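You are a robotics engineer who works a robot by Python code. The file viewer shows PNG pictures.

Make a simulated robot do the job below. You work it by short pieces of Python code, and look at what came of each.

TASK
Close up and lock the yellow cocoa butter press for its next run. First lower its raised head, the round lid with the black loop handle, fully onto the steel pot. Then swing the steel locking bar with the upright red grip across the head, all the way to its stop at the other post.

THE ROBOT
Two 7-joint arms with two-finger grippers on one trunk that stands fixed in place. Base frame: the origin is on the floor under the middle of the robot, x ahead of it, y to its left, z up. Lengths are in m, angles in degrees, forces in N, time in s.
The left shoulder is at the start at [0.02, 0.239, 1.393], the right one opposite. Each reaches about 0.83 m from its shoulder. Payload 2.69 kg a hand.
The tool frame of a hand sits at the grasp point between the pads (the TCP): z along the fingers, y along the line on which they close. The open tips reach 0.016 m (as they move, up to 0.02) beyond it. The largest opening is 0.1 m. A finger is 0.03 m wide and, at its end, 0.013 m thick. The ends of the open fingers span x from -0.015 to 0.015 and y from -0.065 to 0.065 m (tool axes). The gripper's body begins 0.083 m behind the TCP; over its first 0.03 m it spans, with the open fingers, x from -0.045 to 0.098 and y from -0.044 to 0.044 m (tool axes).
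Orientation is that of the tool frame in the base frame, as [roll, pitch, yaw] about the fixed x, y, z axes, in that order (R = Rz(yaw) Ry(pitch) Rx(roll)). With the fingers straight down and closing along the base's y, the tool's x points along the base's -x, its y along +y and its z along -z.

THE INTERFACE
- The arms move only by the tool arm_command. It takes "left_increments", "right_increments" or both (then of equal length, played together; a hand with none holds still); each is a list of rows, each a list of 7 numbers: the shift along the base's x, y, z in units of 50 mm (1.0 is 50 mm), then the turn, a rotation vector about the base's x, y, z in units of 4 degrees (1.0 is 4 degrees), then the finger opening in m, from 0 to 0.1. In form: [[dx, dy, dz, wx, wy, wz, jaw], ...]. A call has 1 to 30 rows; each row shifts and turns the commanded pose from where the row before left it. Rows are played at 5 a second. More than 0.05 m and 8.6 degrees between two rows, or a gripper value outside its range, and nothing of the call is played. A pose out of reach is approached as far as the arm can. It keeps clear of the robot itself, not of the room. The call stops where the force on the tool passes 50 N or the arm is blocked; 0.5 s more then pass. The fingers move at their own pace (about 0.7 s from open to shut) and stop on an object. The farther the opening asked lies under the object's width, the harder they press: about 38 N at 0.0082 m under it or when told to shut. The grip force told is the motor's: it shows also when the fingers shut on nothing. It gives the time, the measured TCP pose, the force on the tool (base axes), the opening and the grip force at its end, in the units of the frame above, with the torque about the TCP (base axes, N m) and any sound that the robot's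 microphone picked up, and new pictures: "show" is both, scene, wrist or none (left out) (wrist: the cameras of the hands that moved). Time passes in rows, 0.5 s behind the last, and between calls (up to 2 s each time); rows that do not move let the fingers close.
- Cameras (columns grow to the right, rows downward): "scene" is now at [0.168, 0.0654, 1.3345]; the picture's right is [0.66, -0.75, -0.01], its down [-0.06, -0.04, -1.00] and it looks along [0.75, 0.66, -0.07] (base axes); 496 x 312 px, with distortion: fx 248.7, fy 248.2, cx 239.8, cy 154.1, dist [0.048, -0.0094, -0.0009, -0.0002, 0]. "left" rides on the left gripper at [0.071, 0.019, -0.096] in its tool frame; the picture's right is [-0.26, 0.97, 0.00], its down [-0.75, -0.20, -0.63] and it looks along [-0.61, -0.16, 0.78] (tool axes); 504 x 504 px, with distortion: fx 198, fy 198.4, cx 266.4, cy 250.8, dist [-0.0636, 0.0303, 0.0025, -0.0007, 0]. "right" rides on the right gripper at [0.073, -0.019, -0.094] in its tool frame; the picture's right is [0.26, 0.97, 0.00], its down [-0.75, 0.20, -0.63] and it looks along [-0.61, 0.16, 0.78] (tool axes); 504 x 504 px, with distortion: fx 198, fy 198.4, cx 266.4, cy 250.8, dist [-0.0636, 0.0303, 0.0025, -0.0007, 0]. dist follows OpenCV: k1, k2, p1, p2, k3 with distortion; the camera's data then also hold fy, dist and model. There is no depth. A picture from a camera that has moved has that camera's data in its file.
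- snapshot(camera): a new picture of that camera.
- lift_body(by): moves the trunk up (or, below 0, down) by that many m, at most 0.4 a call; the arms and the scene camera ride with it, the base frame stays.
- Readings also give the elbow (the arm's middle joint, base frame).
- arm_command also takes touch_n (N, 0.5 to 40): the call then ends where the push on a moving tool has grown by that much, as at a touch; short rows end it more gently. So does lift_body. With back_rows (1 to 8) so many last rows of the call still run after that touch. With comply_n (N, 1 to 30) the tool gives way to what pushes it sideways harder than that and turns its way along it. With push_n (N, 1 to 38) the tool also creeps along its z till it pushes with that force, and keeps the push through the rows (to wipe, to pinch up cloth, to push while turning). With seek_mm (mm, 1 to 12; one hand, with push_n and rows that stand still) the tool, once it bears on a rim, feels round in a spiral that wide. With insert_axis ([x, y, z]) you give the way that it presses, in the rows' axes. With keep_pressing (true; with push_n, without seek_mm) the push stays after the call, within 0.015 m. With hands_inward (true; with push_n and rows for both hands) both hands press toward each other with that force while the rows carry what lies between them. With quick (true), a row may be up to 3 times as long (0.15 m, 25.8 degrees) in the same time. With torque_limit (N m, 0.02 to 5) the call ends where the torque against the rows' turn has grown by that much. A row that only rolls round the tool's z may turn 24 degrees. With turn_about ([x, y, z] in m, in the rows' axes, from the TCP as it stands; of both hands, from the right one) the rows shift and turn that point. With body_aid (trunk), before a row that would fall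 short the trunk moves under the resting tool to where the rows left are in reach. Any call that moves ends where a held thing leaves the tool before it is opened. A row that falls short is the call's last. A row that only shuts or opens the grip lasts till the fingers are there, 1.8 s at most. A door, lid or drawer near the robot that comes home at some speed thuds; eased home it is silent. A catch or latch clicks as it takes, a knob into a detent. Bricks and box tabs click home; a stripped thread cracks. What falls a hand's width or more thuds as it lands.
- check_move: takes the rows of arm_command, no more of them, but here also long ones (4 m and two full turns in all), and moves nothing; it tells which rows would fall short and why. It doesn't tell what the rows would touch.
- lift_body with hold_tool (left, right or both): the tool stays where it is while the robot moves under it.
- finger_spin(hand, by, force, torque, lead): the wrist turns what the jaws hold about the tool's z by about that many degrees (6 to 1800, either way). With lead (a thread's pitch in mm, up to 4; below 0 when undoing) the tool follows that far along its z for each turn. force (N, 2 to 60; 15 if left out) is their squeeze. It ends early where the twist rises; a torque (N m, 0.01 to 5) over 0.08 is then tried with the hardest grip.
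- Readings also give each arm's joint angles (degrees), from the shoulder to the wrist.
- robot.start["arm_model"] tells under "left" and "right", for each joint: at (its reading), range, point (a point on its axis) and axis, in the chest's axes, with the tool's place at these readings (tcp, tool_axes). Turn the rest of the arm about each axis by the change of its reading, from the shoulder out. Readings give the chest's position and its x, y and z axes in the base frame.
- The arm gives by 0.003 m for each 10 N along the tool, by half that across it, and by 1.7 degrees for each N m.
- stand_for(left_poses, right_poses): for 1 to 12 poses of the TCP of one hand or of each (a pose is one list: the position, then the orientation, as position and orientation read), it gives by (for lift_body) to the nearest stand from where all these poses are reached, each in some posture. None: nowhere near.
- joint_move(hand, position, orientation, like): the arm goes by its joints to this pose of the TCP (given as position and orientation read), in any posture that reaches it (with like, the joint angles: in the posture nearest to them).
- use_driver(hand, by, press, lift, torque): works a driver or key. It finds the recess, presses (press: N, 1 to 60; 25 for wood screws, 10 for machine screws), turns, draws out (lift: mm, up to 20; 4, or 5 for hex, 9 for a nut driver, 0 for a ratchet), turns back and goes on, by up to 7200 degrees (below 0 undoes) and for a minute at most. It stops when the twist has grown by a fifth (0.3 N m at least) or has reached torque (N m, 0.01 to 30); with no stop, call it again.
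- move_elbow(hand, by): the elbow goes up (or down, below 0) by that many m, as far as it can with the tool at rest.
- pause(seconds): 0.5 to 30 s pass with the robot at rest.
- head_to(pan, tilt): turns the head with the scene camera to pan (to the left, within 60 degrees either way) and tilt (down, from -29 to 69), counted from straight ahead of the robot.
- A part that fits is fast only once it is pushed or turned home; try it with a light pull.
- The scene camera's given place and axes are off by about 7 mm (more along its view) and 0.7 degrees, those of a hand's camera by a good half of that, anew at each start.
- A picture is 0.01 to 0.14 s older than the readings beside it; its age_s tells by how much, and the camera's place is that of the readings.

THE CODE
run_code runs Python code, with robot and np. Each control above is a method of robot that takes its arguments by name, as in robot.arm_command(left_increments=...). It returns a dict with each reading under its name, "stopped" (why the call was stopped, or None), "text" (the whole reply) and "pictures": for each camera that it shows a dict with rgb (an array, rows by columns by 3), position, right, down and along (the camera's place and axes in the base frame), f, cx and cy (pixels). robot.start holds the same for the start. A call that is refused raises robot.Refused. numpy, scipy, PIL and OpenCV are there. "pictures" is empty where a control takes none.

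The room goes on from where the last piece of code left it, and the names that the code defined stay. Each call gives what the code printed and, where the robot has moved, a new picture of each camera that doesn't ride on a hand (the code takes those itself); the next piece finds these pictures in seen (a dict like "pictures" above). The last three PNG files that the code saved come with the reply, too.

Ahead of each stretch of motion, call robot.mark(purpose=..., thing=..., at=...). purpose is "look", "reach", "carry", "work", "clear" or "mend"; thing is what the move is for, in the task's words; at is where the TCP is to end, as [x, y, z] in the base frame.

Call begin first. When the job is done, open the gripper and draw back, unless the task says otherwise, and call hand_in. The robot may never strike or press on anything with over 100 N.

Request:
begin()

```text
The code runs in /workdir/runs/start0.
time: 0.0
left_position: [0.3728, 0.4656, 1.5986]
left_orientation: [-179.8, 0.0, -179.9]
left_force: [-0.6, -0.4, 0.1]
left_ft_torque: [0.03, 0.02, -0.01]
left_gripper_width: 0.1
left_grip_force: 0.1
left_joint angles: [159.8, 1.8, -53.4, 57.1, 16.8, -107.8, -46.5]
left_elbow: [0.1499, 0.2712, 1.6876]
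right_position: [0.2986, 0.0109, 1.5913]
right_orientation: [-179.8, 0.0, 179.9]
right_force: [0.1, 0.0, 0.2]
right_ft_torque: [-0.01, -0.03, -0.03]
right_gripper_width: 0.0999
right_grip_force: 0.0
right_joint angles: [163.6, 3.1, 66.0, 70.9, -17.8, -104.1, 60.5]
right_elbow: [0.122, -0.2266, 1.7005]
trunk travel left (down, up): [-0.62, 0.07]
chest position: [0.0232, 0.0008, 1.3929]
chest axes: [[0.9999, 0.0002, -0.0172], [-0.0002, 1.0, -0.0001], [0.0172, 0.0001, 0.9999]]
head pan, tilt: [41.0, 3.4]
at 0 s; pictures: scene
```

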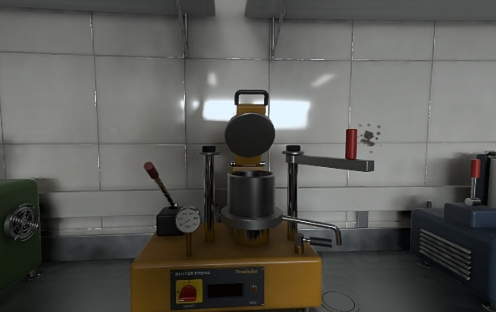

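```python
from PIL import Image
import cv2
print(robot.start.keys())
print(robot.start['arm_model'])
P={}
for c in ['scene','left','right']:
    r=robot.snapshot(camera=c)
    p=r['pictures'][c]; P[c]=p
    print(c,{k:v for k,v in p.items() if k!='rgb'})
im=Image.fromarray(P['scene']['rgb']); im.crop((120,70,400,312)).resize((1400,1210),Image.LANCZOS).save('s.png')
Image.fromarray(P['left']['rgb']).resize((1008,1008),Image.LANCZOS).save('l.png')
Image.fromarray(P['right']['rgb']).resize((1008,1008),Image.LANCZOS).save('r.png')
```

```text
dict_keys(['stopped', 'text', 'time', 'left_position', 'left_orientation', 'left_force', 'left_ft_torque', 'left_gripper_width', 'left_grip_force', 'left_joint angles', 'left_elbow', 'right_position', 'right_orientation', 'right_force', 'right_ft_torque', 'right_gripper_width', 'right_grip_force', 'right_joint angles', 'right_elbow', 'trunk travel left (down, up)', 'chest position', 'chest axes', 'head pan, tilt', 'pictures', 'arm_model'])
{'left': {'at': [159.76, 1.83, -53.41, 57.13, 16.76, -107.84, -46.5], 'range': [[-66.0, 170.0], [-23.0, 147.0], [-147.0, 147.0], [2.0, 144.0], [-164.0, 164.0], [-115.0, 115.0], [-172.0, 172.0]], 'point': [[-0.004, 0.1697, 0.0004], [-0.004, 0.2387, 0.0004], [0.0279, 0.2418, 0.0917], [0.1187, 0.2727, 0.2981], [0.1794, 0.3265, 0.3562], [0.3098, 0.4664, 0.4223], [0.3117, 0.4662, 0.3673]], 'axis': [[0.0, -1.0, -0.0001], [-0.944, 0.0, 0.3298], [-0.3297, -0.0318, -0.9436], [-0.7642, 0.5958, 0.2469], [-0.6445, -0.6913, -0.3267], [0.7248, -0.6884, 0.0267], [-0.0342, 0.0028, 0.9994]], 'slides': [False, False, False, False, False, False, False], 'tcp': [0.3168, 0.4658, 0.2174], 'tool_axes': [[-0.9994, 0.0, -0.0342], [0.0001, 1.0, -0.0028], [0.0342, -0.0028, -0.9994]]}, 'right': {'at': [163.57, 3.12, 66.03, 70.94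, -17.78, -104.11, 60.51], 'range': [[-66.0, 170.0], [-23.0, 147.0], [-147.0, 147.0], [2.0, 144.0], [-164.0, 164.0], [-115.0, 115.0], [-172.0, 172.0]], 'point': [[-0.004, -0.1699, 0.0004], [-0.004, -0.2389, 0.0004], [0.0217, -0.2442, 0.0935], [0.0937, -0.2295, 0.3089], [0.142, -0.1594, 0.3609], [0.237, 0.0115, 0.413], [0.2389, 0.0113, 0.358]], 'axis': [[0.0, -1.0, -0.0001], [0.9639, 0.0, -0.2664], [0.266, -0.0545, 0.9624], [-0.8749, 0.4057, 0.2647], [0.4695, 0.8446, 0.2574], [0.8695, -0.493, 0.0317], [0.0346, -0.0033, -0.9994]], 'slides': [False, False, False, False, False, False, False], 'tcp': [0.2441, 0.0109, 0.2081], 'tool_axes': [[-0.9994, 0.0008, -0.0346], [0.0009, 1.0, -0.0033], [0.0346, -0.0033, -0.9994]]}}
scene {'position': array([0.168 , 0.0654, 1.3345]), 'right': array([ 0.6566, -0.7542, -0.0112]), 'down': array([-0.0622, -0.0393, -0.9973]), 'along': array([ 0.7517,  0.6555, -0.0727]), 'f': 248.7, 'cx': 239.8, 'cy': 154.1, 'fy': 248.2, 'dist': array([ 0.048 , -0.0094, -0.0009, -0.0002,  0.    ]), 'model': 'radial', 'age_s': 0.108}
left {'position': array([0.3007, 0.4853, 1.6943]), 'right': array([ 0.2574,  0.9663, -0.0037]), 'down': array([ 0.7512, -0.1977,  0.6297]), 'along': array([ 0.6077, -0.1649, -0.7768]), 'f': 198.0, 'cx': 266.4, 'cy': 250.8, 'fy': 198.4, 'dist': array([-0.0636,  0.0303,  0.0025, -0.0007,  0.    ]), 'model': 'radial', 'age_s': 0.077}
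right {'position': array([ 0.2276, -0.0067,  1.6867]), 'right': array([-0.2575,  0.9662, -0.0032]), 'down': array([0.7509, 0.2021, 0.6287]), 'along': array([ 0.6081,  0.1595, -0.7776]), 'f': 198.0, 'cx': 266.4, 'cy': 250.8, 'fy': 198.4, 'dist': array([-0.0636,  0.0303,  0.0025, -0.0007,  0.    ]), 'model': 'radial', 'age_s': 0.081}
at 0 s; pictures: s.png, l.png, r.png
```

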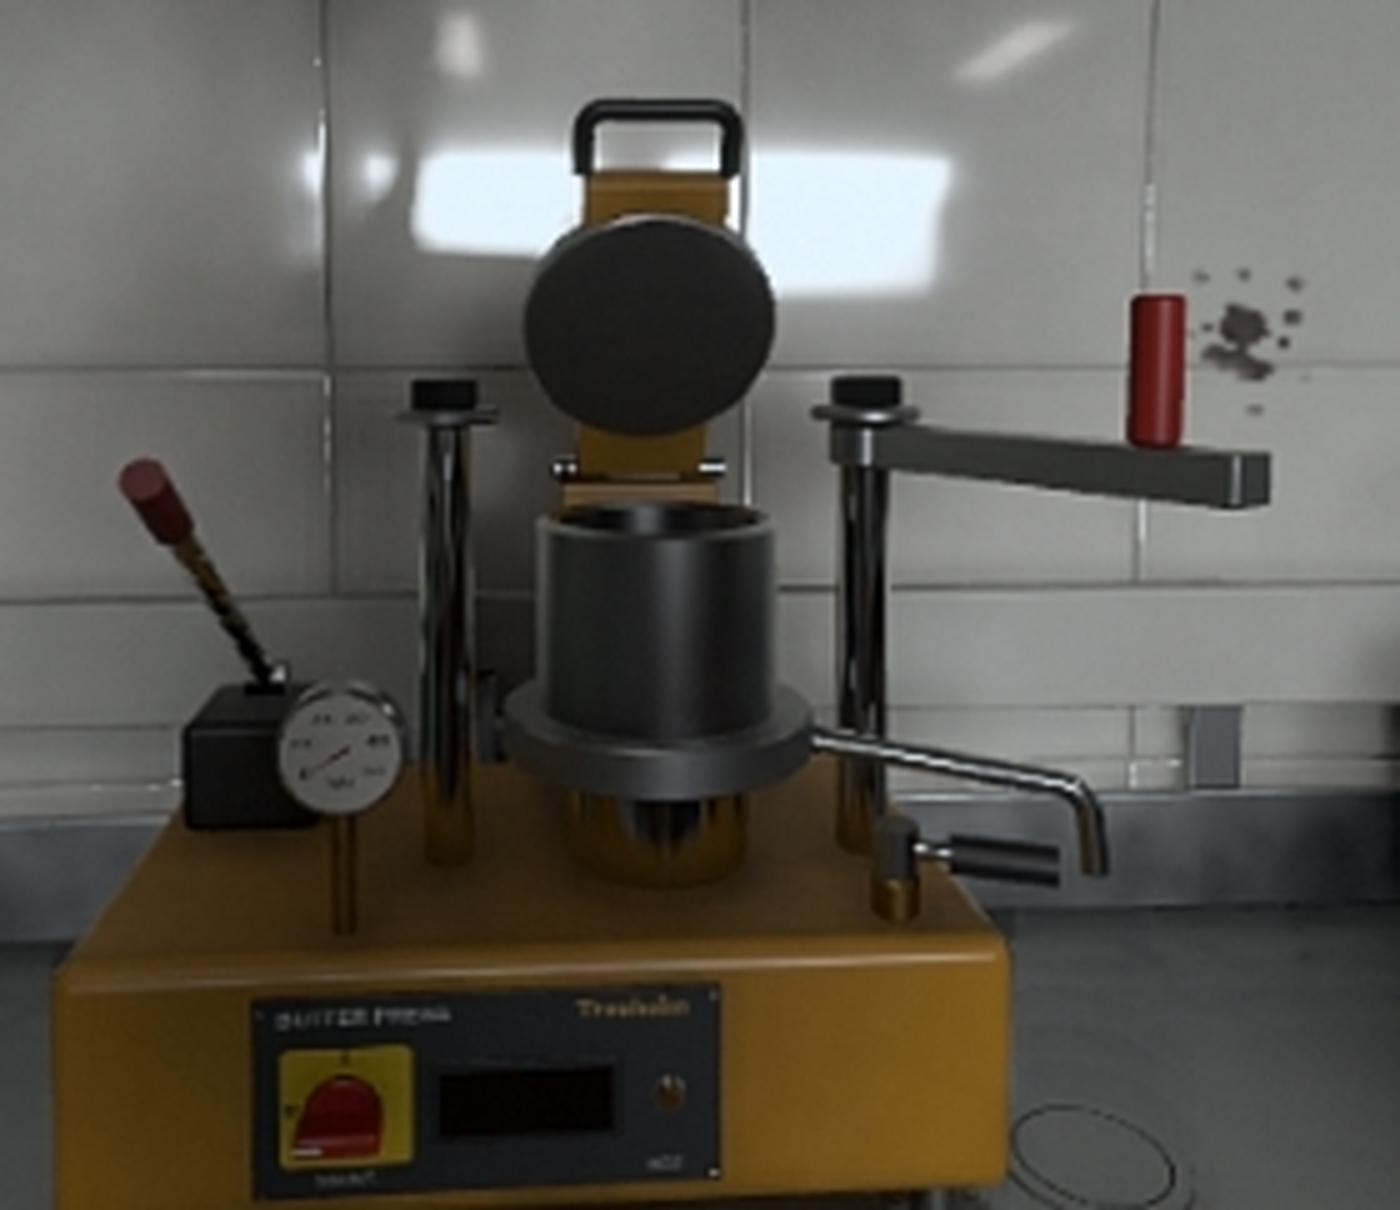

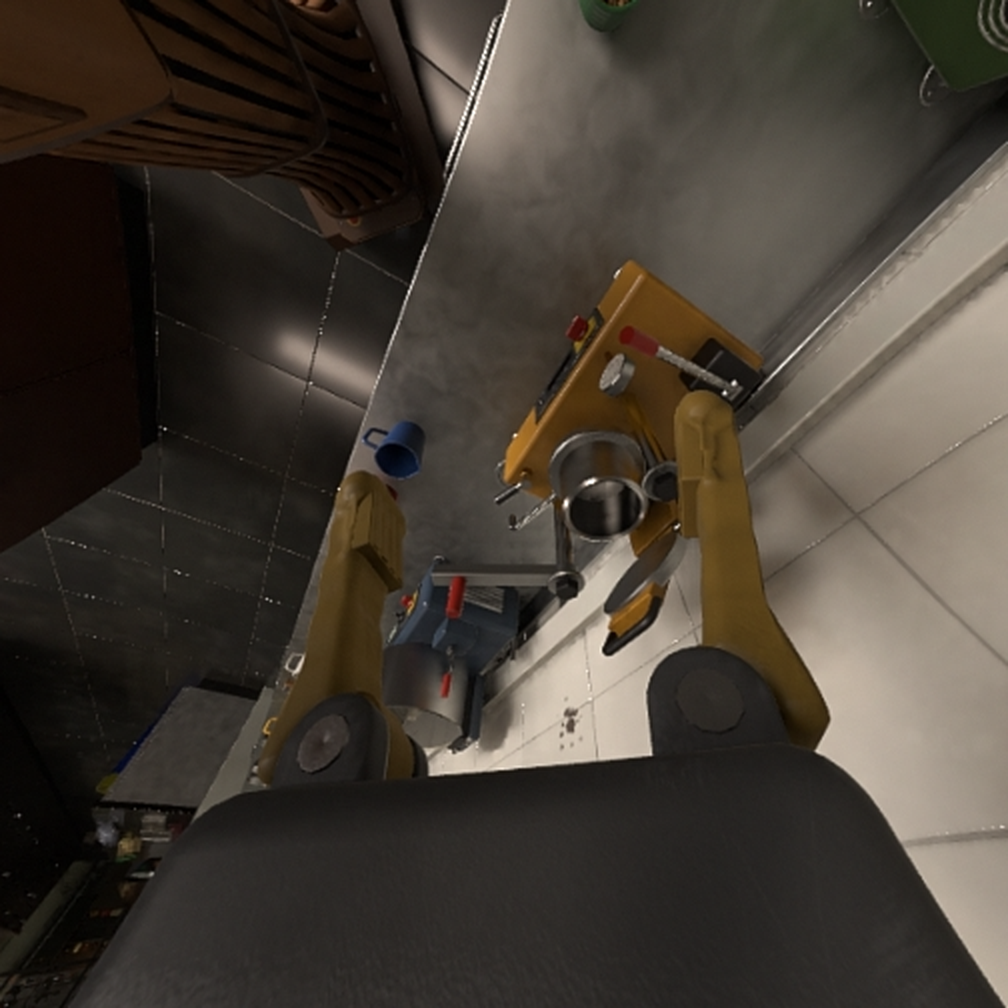

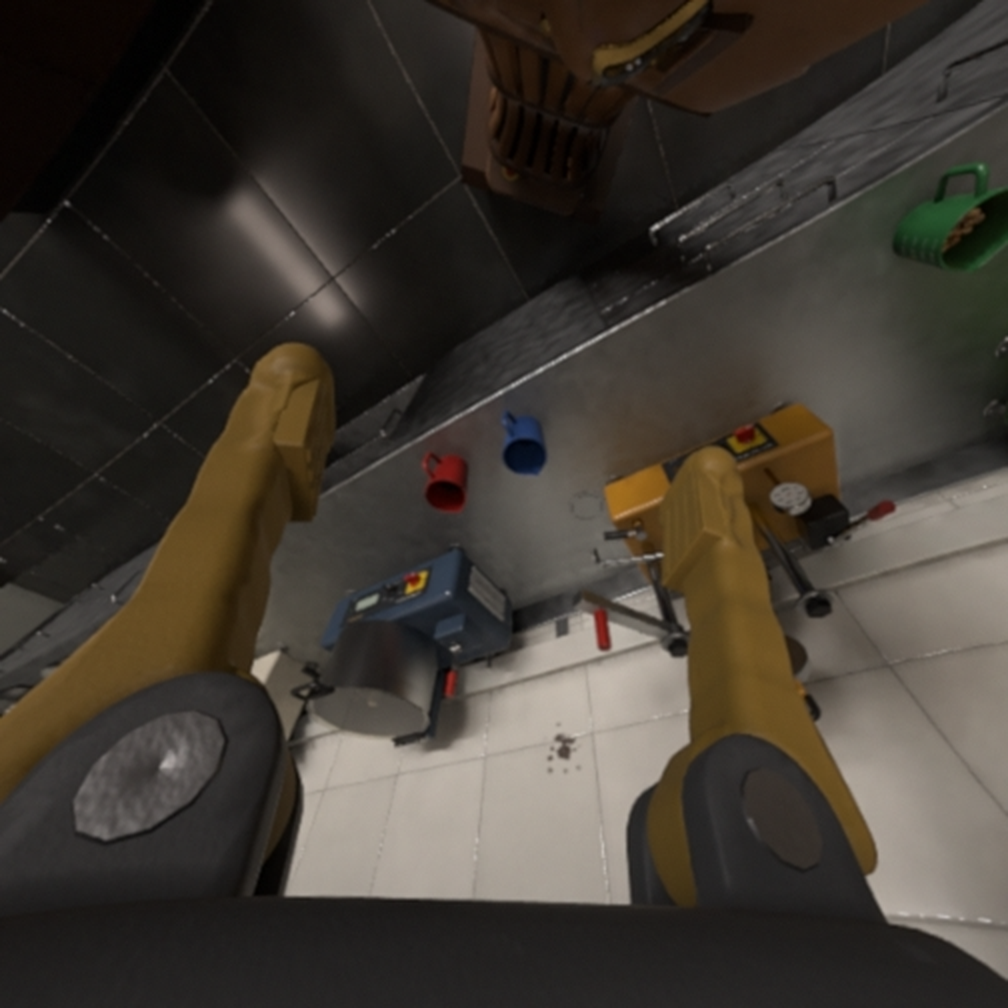

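```python
from PIL import ImageDraw
from scipy.spatial.transform import Rotation as Rot
def snap(c,n=4):
    ims=[]
    for i in range(n):
        p=robot.snapshot(camera=c)['pictures'][c]; ims.append(p['rgb'].astype(float))
    p=dict(p); p['rgb']=np.mean(ims,0).round().astype(np.uint8); return p
def KD(p): return np.array([[p['f'],0,p['cx']],[0,p['fy'],p['cy']],[0,0,1.]]),np.array(p['dist'],float)
def RC(p): return np.array([p['right'],p['down'],p['along']],float)
def ray(p,uv):
    K,D=KD(p); x=cv2.undistortPointsIter(np.array([[uv]],float),K,D,None,None,(3,100,1e-10))[0,0]
    d=RC(p).T@np.array([x[0],x[1],1]); return np.array(p['position'],float),d/np.linalg.norm(d)
def proj(p,X):
    K,D=KD(p); X=np.atleast_2d(np.array(X,float)); c=(X-p['position'])@RC(p).T
    return cv2.projectPoints(c,np.zeros(3),np.zeros(3),K,D)[0][:,0]
def tri(obs):
    A=np.zeros((3,3));b=np.zeros(3)
    for p,uv in obs:
        o,d=ray(p,uv);M=np.eye(3)-np.outer(d,d);A+=M;b+=M@o
    X=np.linalg.solve(A,b)
    return X,[np.round(proj(p,X)[0]-uv,1).tolist() for p,uv in obs]
def crop(p,box,s,name,step=10,gamma=0.7,pts=None,lines=None,grid=True):
    a=(255*(p['rgb']/255.)**gamma).astype(np.uint8)
    im=Image.fromarray(a).crop(box).resize(((box[2]-box[0])*s,(box[3]-box[1])*s),Image.BICUBIC)
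    d=ImageDraw.Draw(im,'RGBA')
    f=lambda u,v:((u-box[0]+.5)*s,(v-box[1]+.5)*s)
    if grid:
      for u in range((box[0]//step+1)*step,box[2],step):
        x=f(u,0)[0]; d.line([(x,0),(x,im.size[1])],fill=(0,255,255,50)); d.text((x+2,2),str(u),fill=(0,255,255,255))
      for v in range((box[1]//step+1)*step,box[3],step):
        y=f(0,v)[1]; d.line([(0,y),(im.size[0],y)],fill=(0,255,255,50)); d.text((2,y+2),str(v),fill=(0,255,255,255))
    if pts is not None:
        for uv in proj(p,pts):
            x,y=f(*uv); d.ellipse([x-3,y-3,x+3,y+3],outline=(0,255,0,255))
    if lines is not None:
        for L in lines:
            d.line([f(*uv) for uv in proj(p,L)],fill=(0,255,0,200))
    im.save(name)
np.set_printoptions(precision=4,suppress=True,linewidth=160)
P={c:snap(c) for c in ['scene','left','right']}
crop(P['scene'],(190,80,385,230),7,'s.png')
crop(P['left'],(200,200,360,340),8,'l.png')
crop(P['right'],(280,230,450,370),8,'r.png')
```

```text
at 0 s; pictures: s.png, l.png, r.png
```

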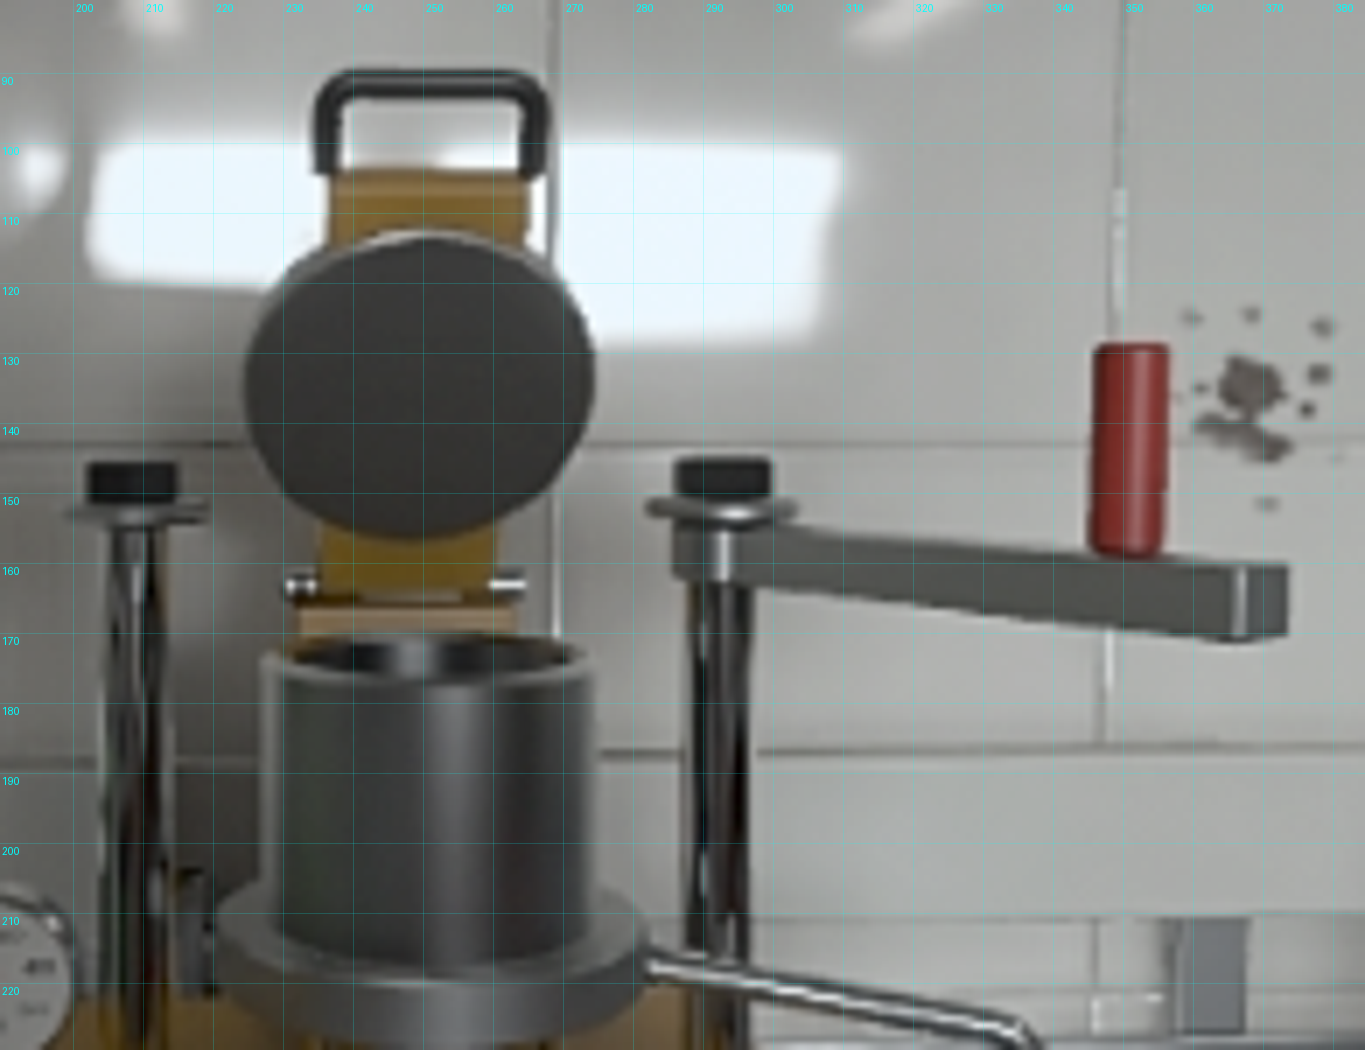

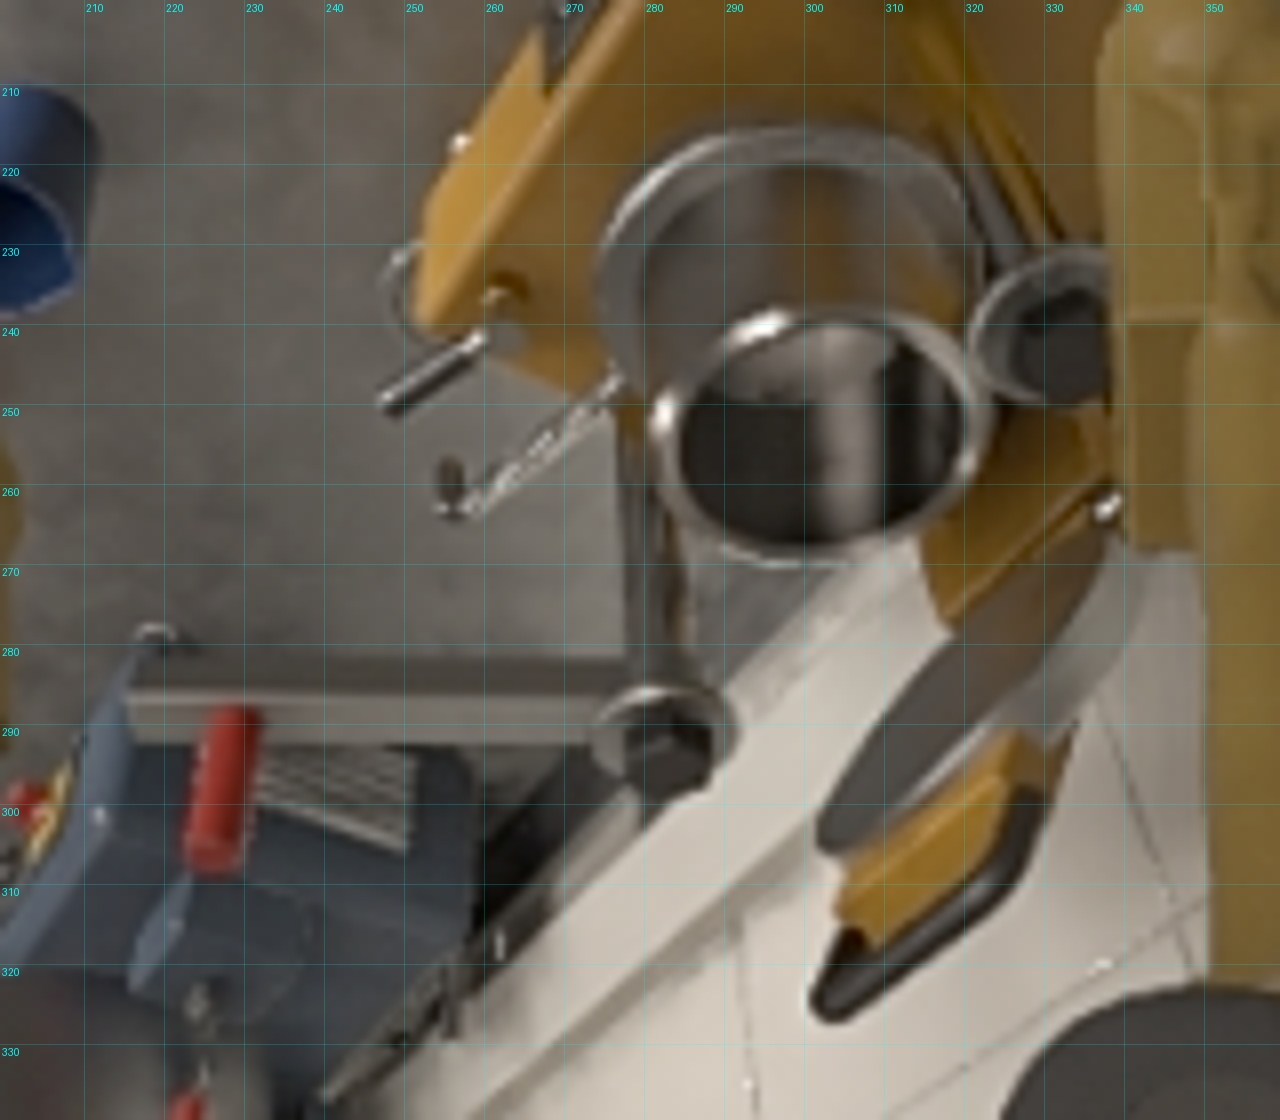

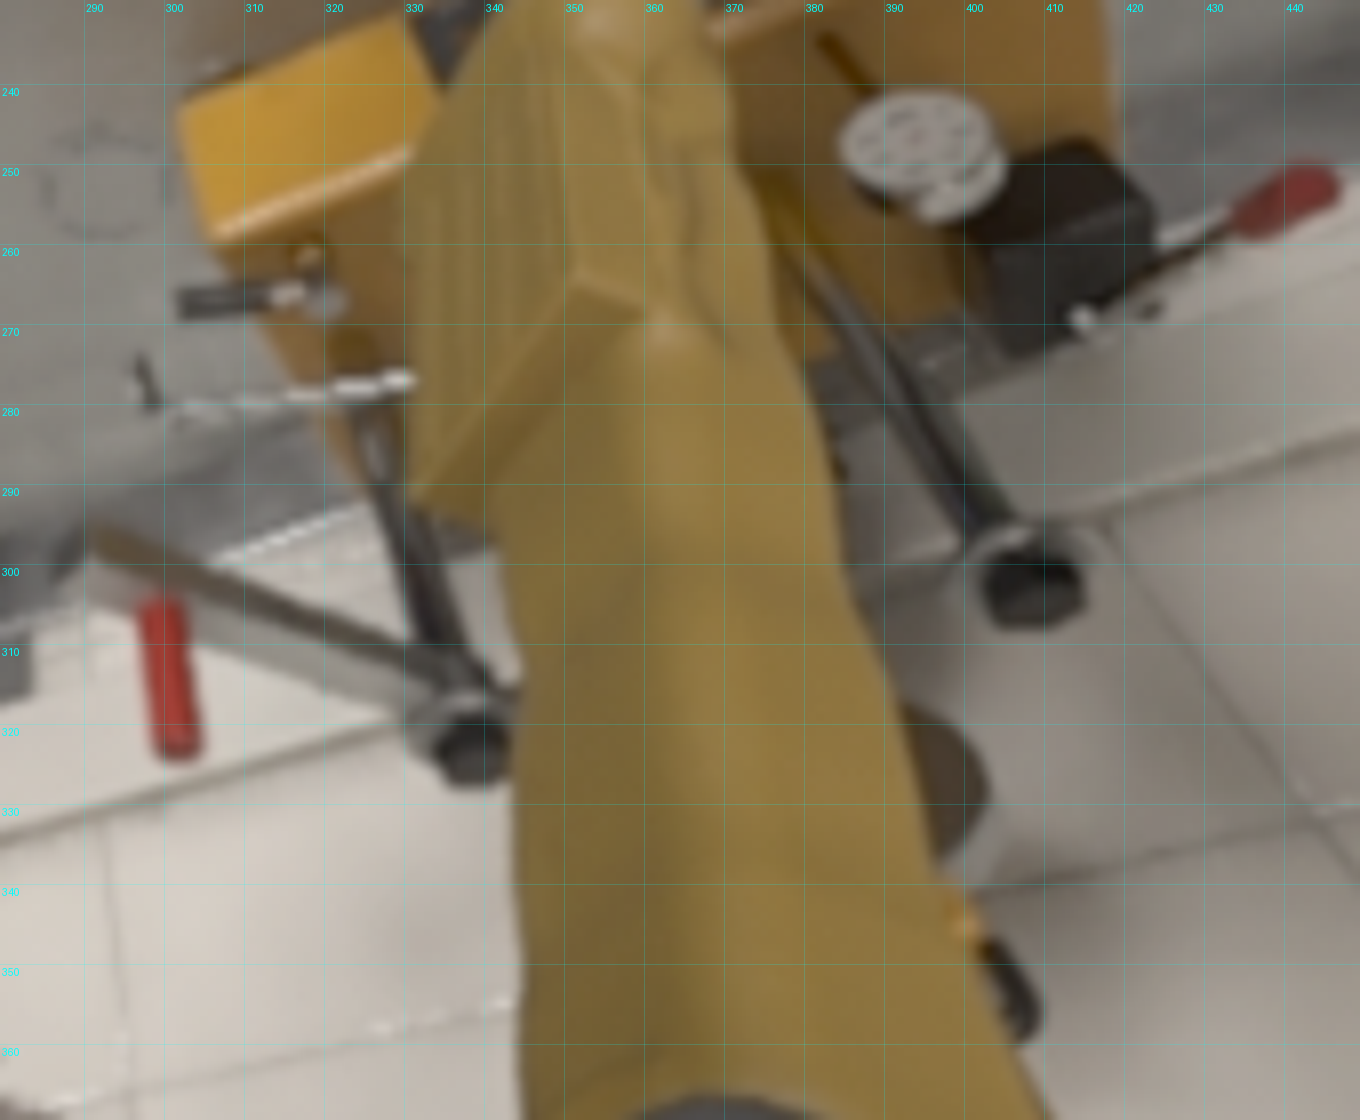

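```python
S,L,R=P['scene'],P['left'],P['right']
F={
'postR_top':[(S,(292.8,145)),(L,(282.8,295)),(R,(338.7,324.6))],
'postL_top':[(S,(208.4,145.6)),(L,(333.7,243.5)),(R,(409.3,304.7))],
'grip_top':[(S,(351.2,128.7)),(L,(226,306.5)),(R,(301.8,322.7))],
'grip_bot':[(S,(350.3,158.4)),(L,(229,289.3)),(R,(299.4,305.5))],
'handleL':[(S,(236.5,91.8)),(L,(326,308.5)),(R,(407.5,357.5))],
'handleR':[(S,(265.7,91.8)),(L,(302.3,325.5))],
'handle_baseL':[(S,(236,104)),(L,(327.5,299.5)),(R,(403,349))],
'handle_baseR':[(S,(265.5,104.5)),(L,(306,317))],
'pot_top':[(S,(250.4,173.4)),(L,(302.2,253.8))],
'hingeL':[(S,(230.5,163)),(L,(338.3,262.3))],
'pumpknob':[(S,(148.7,166)),(L,(313,167)),(R,(444,252.3))],
'gauge':[(S,(188,220)),(R,(394,247))],
'bar_end_top':[(S,(369.5,160.3)),(L,(215.5,289.3)),(R,(290.5,301.5))],
'disc_c':[(S,(249.2,135)),(L,(319.5,286))],
}
X={}
for k,o in F.items():
    X[k],e=tri(o); print(k,X[k],e)
```

```text
postR_top [0.7834 0.4075 1.3082] [[-0.0, -0.1], [0.0, -0.1], [-0.1, 0.0]]
postL_top [0.617  0.5694 1.3113] [[-0.2, -0.6], [0.4, -1.0], [-1.0, 0.1]]
grip_top [0.7434 0.2439 1.348 ] [[-0.2, -0.4], [0.2, -0.2], [-0.3, -0.0]]
grip_bot [0.7429 0.2438 1.2834] [[-0.0, -0.6], [0.3, -0.3], [-0.3, -0.2]]
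handleL [0.6714 0.5149 1.4535] [[-0.4, -0.6], [0.5, 0.8], [-0.9, -1.1]]
handleR [0.7248 0.4568 1.4514] [[-0.0, 0.0], [-0.0, 0.0]]
handle_baseL [0.6808 0.5249 1.4245] [[-0.2, -1.0], [0.9, 0.2], [-1.2, -1.2]]
handle_baseR [0.7406 0.4681 1.4208] [[0.1, -0.1], [0.1, -0.2]]
pot_top [0.7005 0.4904 1.2317] [[0.4, -0.2], [0.2, -0.4]]
hingeL [0.7372 0.5938 1.2533] [[1.7, -1.0], [0.9, -1.8]]
pumpknob [0.4316 0.5476 1.2767] [[-0.6, -1.2], [0.6, -3.8], [-3.2, 1.6]]
gauge [0.5216 0.5413 1.1371] [[-0.8, -0.2], [-0.6, 0.1]]
bar_end_top [0.7294 0.2042 1.2841] [[-0.9, -1.5], [0.6, -0.8], [-1.2, -0.2]]
disc_c [0.7326 0.5188 1.3381] [[0.5, -0.4], [0.3, -0.6]]
at 0 s; pictures: none, as the robot has not moved
```

```python
C0=np.array([0.7003,0.4895,0.])
U=X['postR_top']-X['postL_top'];U[2]=0;U/=np.linalg.norm(U);Z=np.array([0,0,1.]);W=np.cross(Z,U)
B=np.array([U,W,Z]).T
loc=lambda x:(np.array(x)-C0)@B
glob=lambda l:C0+np.array(l)@B.T
for k in X: print(k,loc(X[k]))
print(U,W)
def Rof(o): return Rot.from_euler('xyz',o,degrees=True).as_matrix()
def eul(Rm): return Rot.from_matrix(Rm).as_euler('xyz',degrees=True)
def Rhandle(pitch,side):
    a=np.radians(pitch); z=W*np.cos(a)-Z*np.sin(a); x=side*U; return np.array([x,np.cross(z,x),z]).T
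def Rgrip(yaw,pitch,up=1):
    a=np.radians(pitch);b=np.radians(yaw);h=np.array([np.cos(b),np.sin(b),0]); z=h*np.cos(a)-Z*np.sin(a); x=up*(h*np.sin(a)+Z*np.cos(a)); return np.array([x,np.cross(z,x),z]).T
def rows_from(poses,p0,R0):
    rows=[]
    for p,Rm,j in poses:
        rows.append([float(v) for v in list((p-p0)/0.05)+list(np.degrees(Rot.from_matrix(Rm@R0.T).as_rotvec())/4)+[j]]);p0,R0=p,Rm
    return rows
def seg(p0,R0,p1,R1,j0,j1,n,ease=False):
    rv=Rot.from_matrix(R1@R0.T).as_rotvec();out=[]
    for i in range(1,n+1):
        t=i/n
        if ease: t=t-0.5*np.sin(2*np.pi*t)/(2*np.pi)
        out.append((p0+(p1-p0)*t,Rot.from_rotvec(rv*t).as_matrix()@R0,j0+(j1-j0)*t))
    return out
p0=np.array(robot.start['left_position']);R0=Rof(robot.start['left_orientation'])
H=(X['handleL']+X['handleR'])/2
for side in (1,-1):
    R1=Rhandle(28,side); pre=H-R1[:,2]*0.08
    print(side,np.degrees(Rot.from_matrix(R1@R0.T).magnitude()),pre,eul(R1))
    ps=seg(p0,R0,pre,R1,.1,.04,16)+seg(pre,R1,H,R1,.04,.04,2)
    for a,pt in [(45,22),(30,18),(15,14),(0,10)]:
        ps.append((glob([0,0.1-0.225*np.cos(np.radians(a)),1.253+0.225*np.sin(np.radians(a))]),Rhandle(pt,side),0.01))
    r=robot.check_move(left_increments=rows_from(ps,p0,R0));print(r)
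```

```text
postR_top [ 0.1167 -0.0009  1.3082]
postL_top [-0.1154 -0.0009  1.3113]
grip_top [ 0.2022 -0.146   1.348 ]
grip_bot [ 0.2019 -0.1464  1.2834]
handleL [-0.0384 -0.0019  1.4535]
handleR [ 0.0404 -0.0064  1.4514]
handle_baseL [-0.0386  0.0118  1.4245]
handle_baseR [0.0438 0.0127 1.4208]
pot_top [-0.0005  0.0008  1.2317]
hingeL [-0.0463  0.1005  1.2533]
pumpknob [-0.2332 -0.1457  1.2767]
gauge [-0.1642 -0.0875  1.1371]
bar_end_top [ 0.2198 -0.1842  1.2841]
disc_c [0.0027 0.0435 1.3381]
[ 0.7167 -0.6973  0.    ] [ 0.6973  0.7167 -0.    ]
1 142.23616882163 [0.6488 0.4352 1.49  ] [-118.        0.      -44.2145]
{'stopped': None, 'text': 'left hand would fall short: row 21, 22 (row 21: joint 5, 7 at its end (1 is at the shoulder); short by 0.051 m and 4.0 degrees; another posture of the arm reaches the last pose; with body_aid the robot looks for a place from which the rows are in reach)', 'left hand would fall short': 'row 21, 22 (row 21: joint 5, 7 at its end (1 is at the shoulder); short by 0.051 m and 4.0 degrees; another posture of the arm reaches the last pose; with body_aid the robot looks for a place from which the rows are in reach)', 'pictures': {}}
-1 75.06012987631705 [0.6488 0.4352 1.49  ] [118.       0.     135.7855]
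{'stopped': None, 'text': 'every row is in reach', 'every row is in reach': '', 'pictures': {}}
at 0 s; pictures: scene
```

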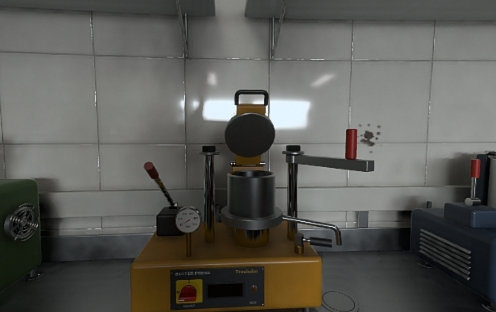

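```python
PV=X['postR_top'].copy(); G0=(X['grip_top']+X['grip_bot'])/2
rb=np.linalg.norm((G0-PV)[:2]); a0=np.degrees(np.arctan2(*(G0-PV)[[1,0]])); print(rb,a0)
def gp(a,z=1.322): return np.array([PV[0]+rb*np.cos(np.radians(a)),PV[1]+rb*np.sin(np.radians(a)),z])
R1=Rhandle(28,-1)
for up,pitch,y0,y1 in [(1,25,40,0),(1,35,30,0),(1,20,45,-10),(-1,45,30,0),(-1,50,20,0),(-1,40,30,0)]:
    ps=[(H-R1[:,2]*.08,R1,.04),(H,R1,.04)]
    for a,pt in [(30,18),(0,10)]:
        ps.append((glob([0,0.1-0.225*np.cos(np.radians(a)),1.253+0.225*np.sin(np.radians(a))]),Rhandle(pt,-1),0.01))
    pe,Re,_=ps[-1]; ps.append((pe-Re[:,2]*.05,Re,.04))
    Rg=Rgrip(y0,pitch,up)
    ps+=seg(ps[-1][0],Re,gp(a0)-Rg[:,2]*.07,Rg,.04,.06,8)
    for t in np.linspace(0,1,9): ps.append((gp(a0-118*t),Rgrip(y0+(y1-y0)*t,pitch,up),.02))
    print(up,pitch,y0,y1,np.degrees(Rot.from_matrix(Rg@Re.T).magnitude()),robot.check_move(left_increments=rows_from(ps,p0,R0))['text'])
# fit disc underside circle
from scipy.optimize import least_squares
def c2(box,s,xy): return [(box[0]+x/s-.5,box[1]+y/s-.5) for x,y in xy]
sd=c2((190,80),7,[(244,385),(596,378),(415,541),(430,238),(300,280),(550,283),(290,490),(545,492)])
ld=c2((200,200),8,[(816,835),(850,757),(900,690),(950,640),(1000,595),(1060,550),(1100,570),(1050,650),(980,725),(900,805),(840,850)])
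def circ(c,ang,r,n=400):
    t=np.linspace(0,2*np.pi,n);a=np.radians(ang);e=-W*np.cos(a)+Z*np.sin(a)
    return glob(c)+r*(np.outer(np.cos(t),U)+np.outer(np.sin(t),e))
def res(x):
    C=circ(x[:3],x[3],x[4],3000);o=[]
    for p,pts in((S,sd),(L,ld)):
        q=proj(p,C);o+=[np.min(np.linalg.norm(q-np.array(u),axis=1)) for u in pts]
    return o
f=least_squares(res,[0.002,.043,1.338,62,.07],x_scale=[.01,.01,.01,5,.01],diff_step=1e-4);print(f.x,f.fun)
crop(S,(190,80,310,190),10,'s.png',lines=[circ(f.x[:3],f.x[3],f.x[4])],grid=False)
crop(L,(270,220,360,340),10,'l.png',lines=[circ(f.x[:3],f.x[3],f.x[4])],grid=False)
```

```text
0.16850722244030128 -103.79206887976316
1 25 40 0 92.82948062974936 every row is in reach
1 35 30 0 99.42139961704113 every row is in reach
1 20 45 -10 90.64026339862022 every row is in reach
-1 45 30 0 89.06924294984518 every row is in reach
-1 50 20 0 86.7959705182836 every row is in reach
-1 40 30 0 88.29017497626457 every row is in reach
[ 0.0032  0.045   1.3338 59.4067  0.0733] [0.3106 0.2248 0.129  0.4788 0.4784 0.8019 0.6771 0.3555 0.6133 0.9779 0.9179 0.2277 0.3811 1.115  0.2777 0.5437 0.1818 0.0382 0.5304]
at 0 s; pictures: scene, s.png, l.png
```

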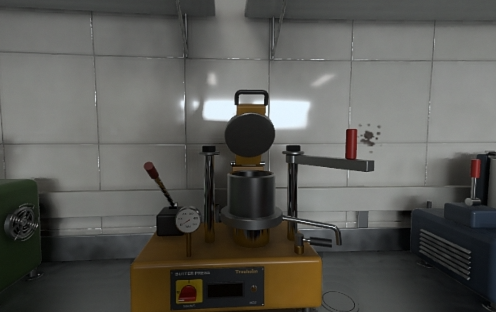

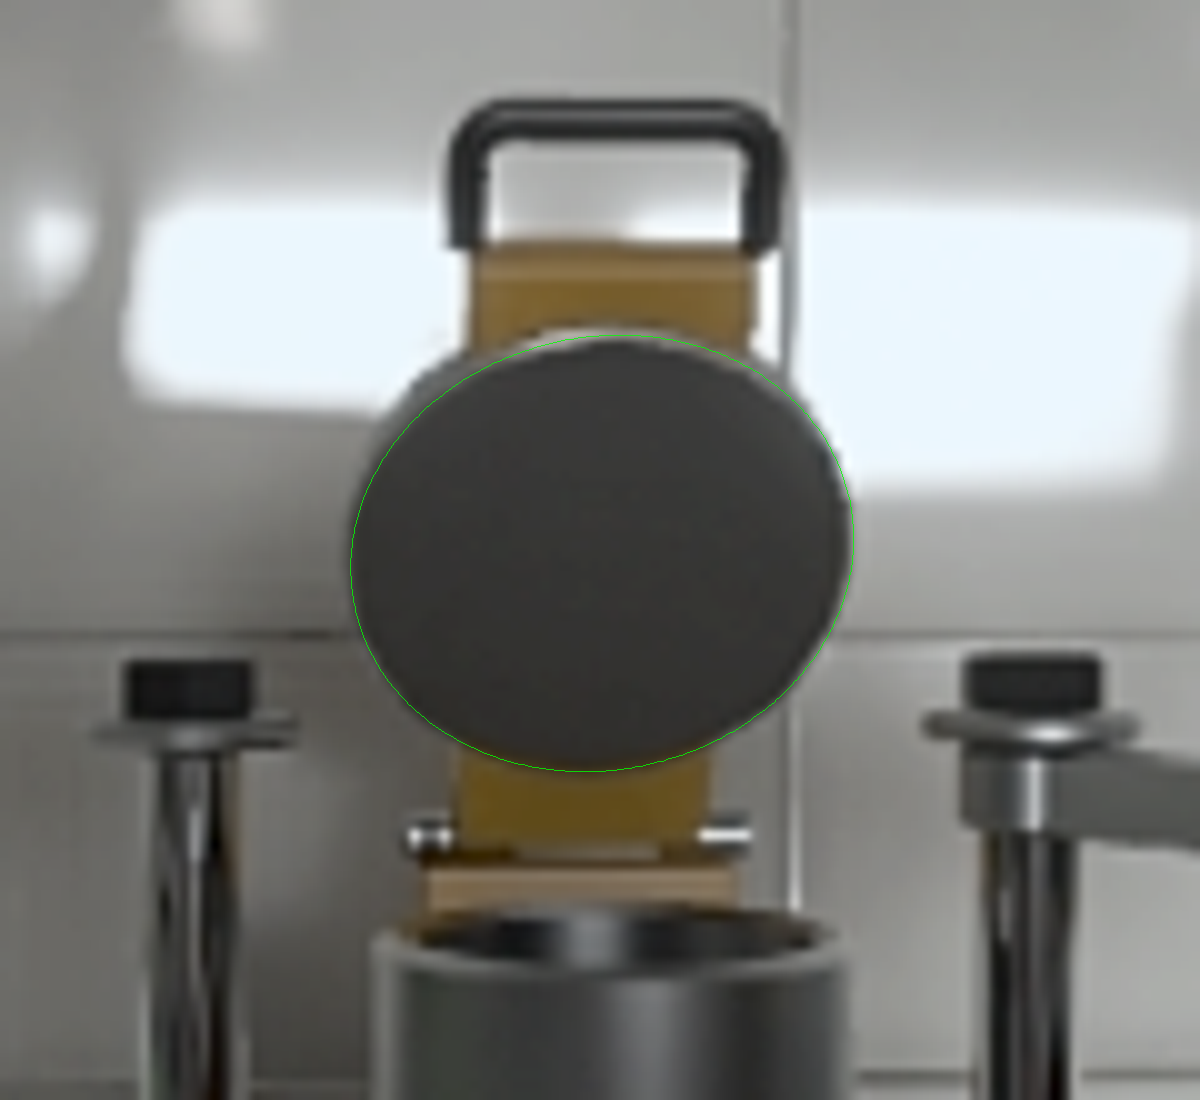

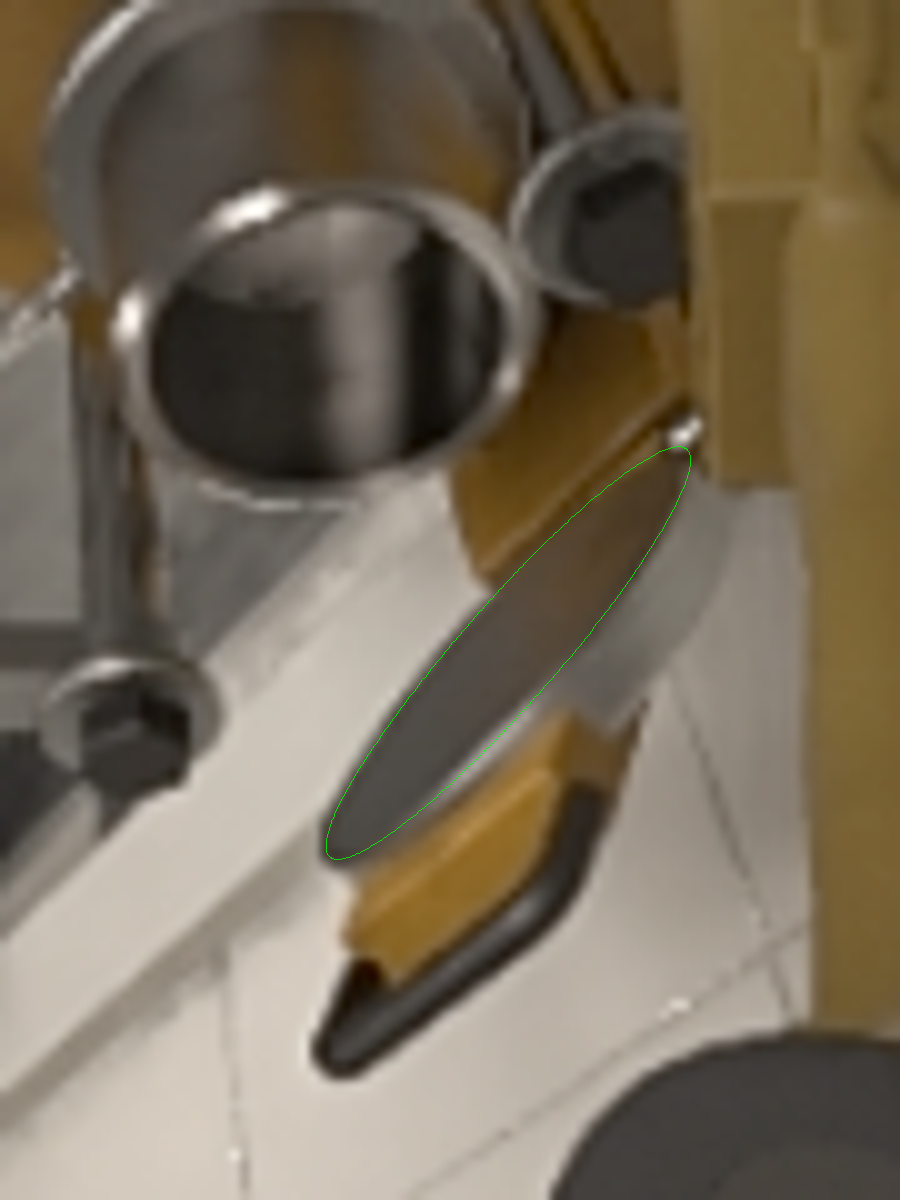

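```python
cur={'p':p0.copy(),'R':R0.copy(),'j':0.1}
def rep(r):
    for k in ['stopped','time','left_position','left_orientation','left_force','left_ft_torque','left_gripper_width','left_grip_force','left_joint angles','left_elbow']: print(k,r.get(k))
    print('loc',loc(r['left_position']),'F',np.array(r['left_force'])@B)
    print({k:v for k,v in r.items() if not k.startswith(('left_','right_')) and k not in('text','pictures','stopped','time')})
def go(ps,**kw):
    r=robot.arm_command(left_increments=rows_from(ps,cur['p'],cur['R']),**kw)
    cur['j']=ps[-1][2]
    cur['p']=np.array(r['left_position']);cur['R']=Rof(r['left_orientation'])
    rep(r);return r
R1=Rhandle(30,-1); pre=H-R1[:,2]*0.06
ps=seg(p0,R0,pre,R1,.1,.04,14,ease=True)
print(robot.check_move(left_increments=rows_from(ps+[(H,R1,.04)],p0,R0))['text'])
robot.mark(purpose='reach',thing='black loop handle of the press head',at=H.tolist())
r=go(ps)
L2=snap('left');S2=snap('scene')
crop(L2,(0,0,504,504),2,'l.png',step=50,pts=[X[k] for k in X])
```

```text
every row is in reach
stopped None
time 4.1
left_position [0.6599, 0.4488, 1.4818]
left_orientation [119.9, 0.0, 135.7]
left_force [-0.3, -0.9, 0.2]
left_ft_torque [0.0, 0.01, -0.01]
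left_gripper_width 0.0396
left_grip_force 0.1
left_joint angles [137.2, -15.7, -43.3, 72.8, 12.8, -24.1, -60.3]
left_elbow [0.2498, 0.1719, 1.6114]
loc [-0.0006 -0.0573  1.4818] F [ 0.4126 -0.8543  0.2   ]
{"left joints allow a turn about the tool's z of": [150.0, -20.0], 'trunk travel left (down, up)': [-0.62, 0.07], 'chest position': [0.0232, 0.0008, 1.3924], 'chest axes': [[0.9999, 0.0001, -0.0172], [-0.0001, 1.0, -0.0001], [0.0172, 0.0001, 0.9999]], 'head pan, tilt': [41.0, 3.4]}
at 4 s; pictures: scene, l.png
```

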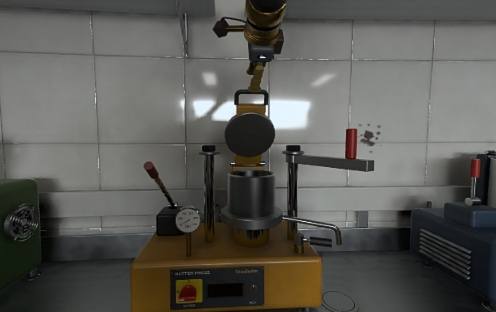

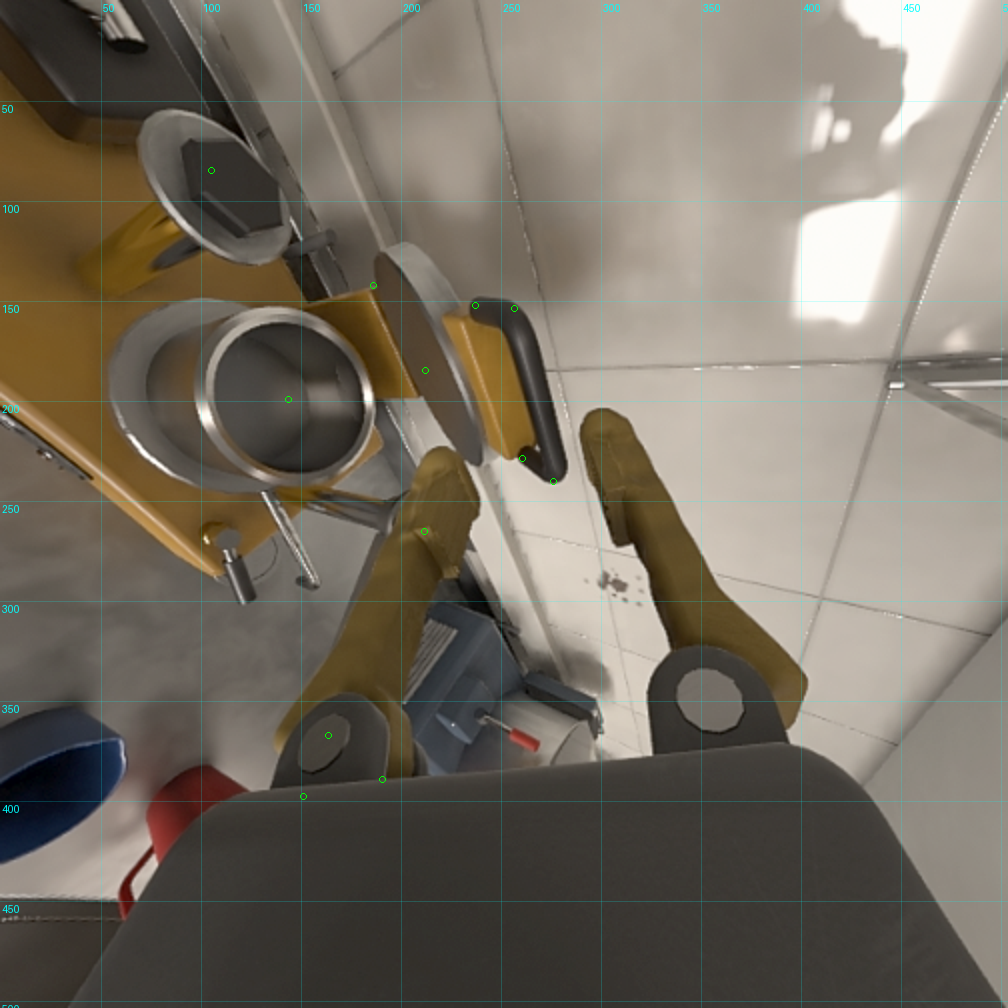

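```python
crop(L2,(160,105,320,260),8,'l.png',step=10,pts=[X[k] for k in X]+[H])
crop(S2,(200,30,310,130),10,'s.png',pts=[cur['p'],H])
crop(L2,(30,40,200,250),6,'l2.png',step=10,pts=[X[k] for k in X]+[H])
```

```text
at 4 s; pictures: l.png, s.png, l2.png
```

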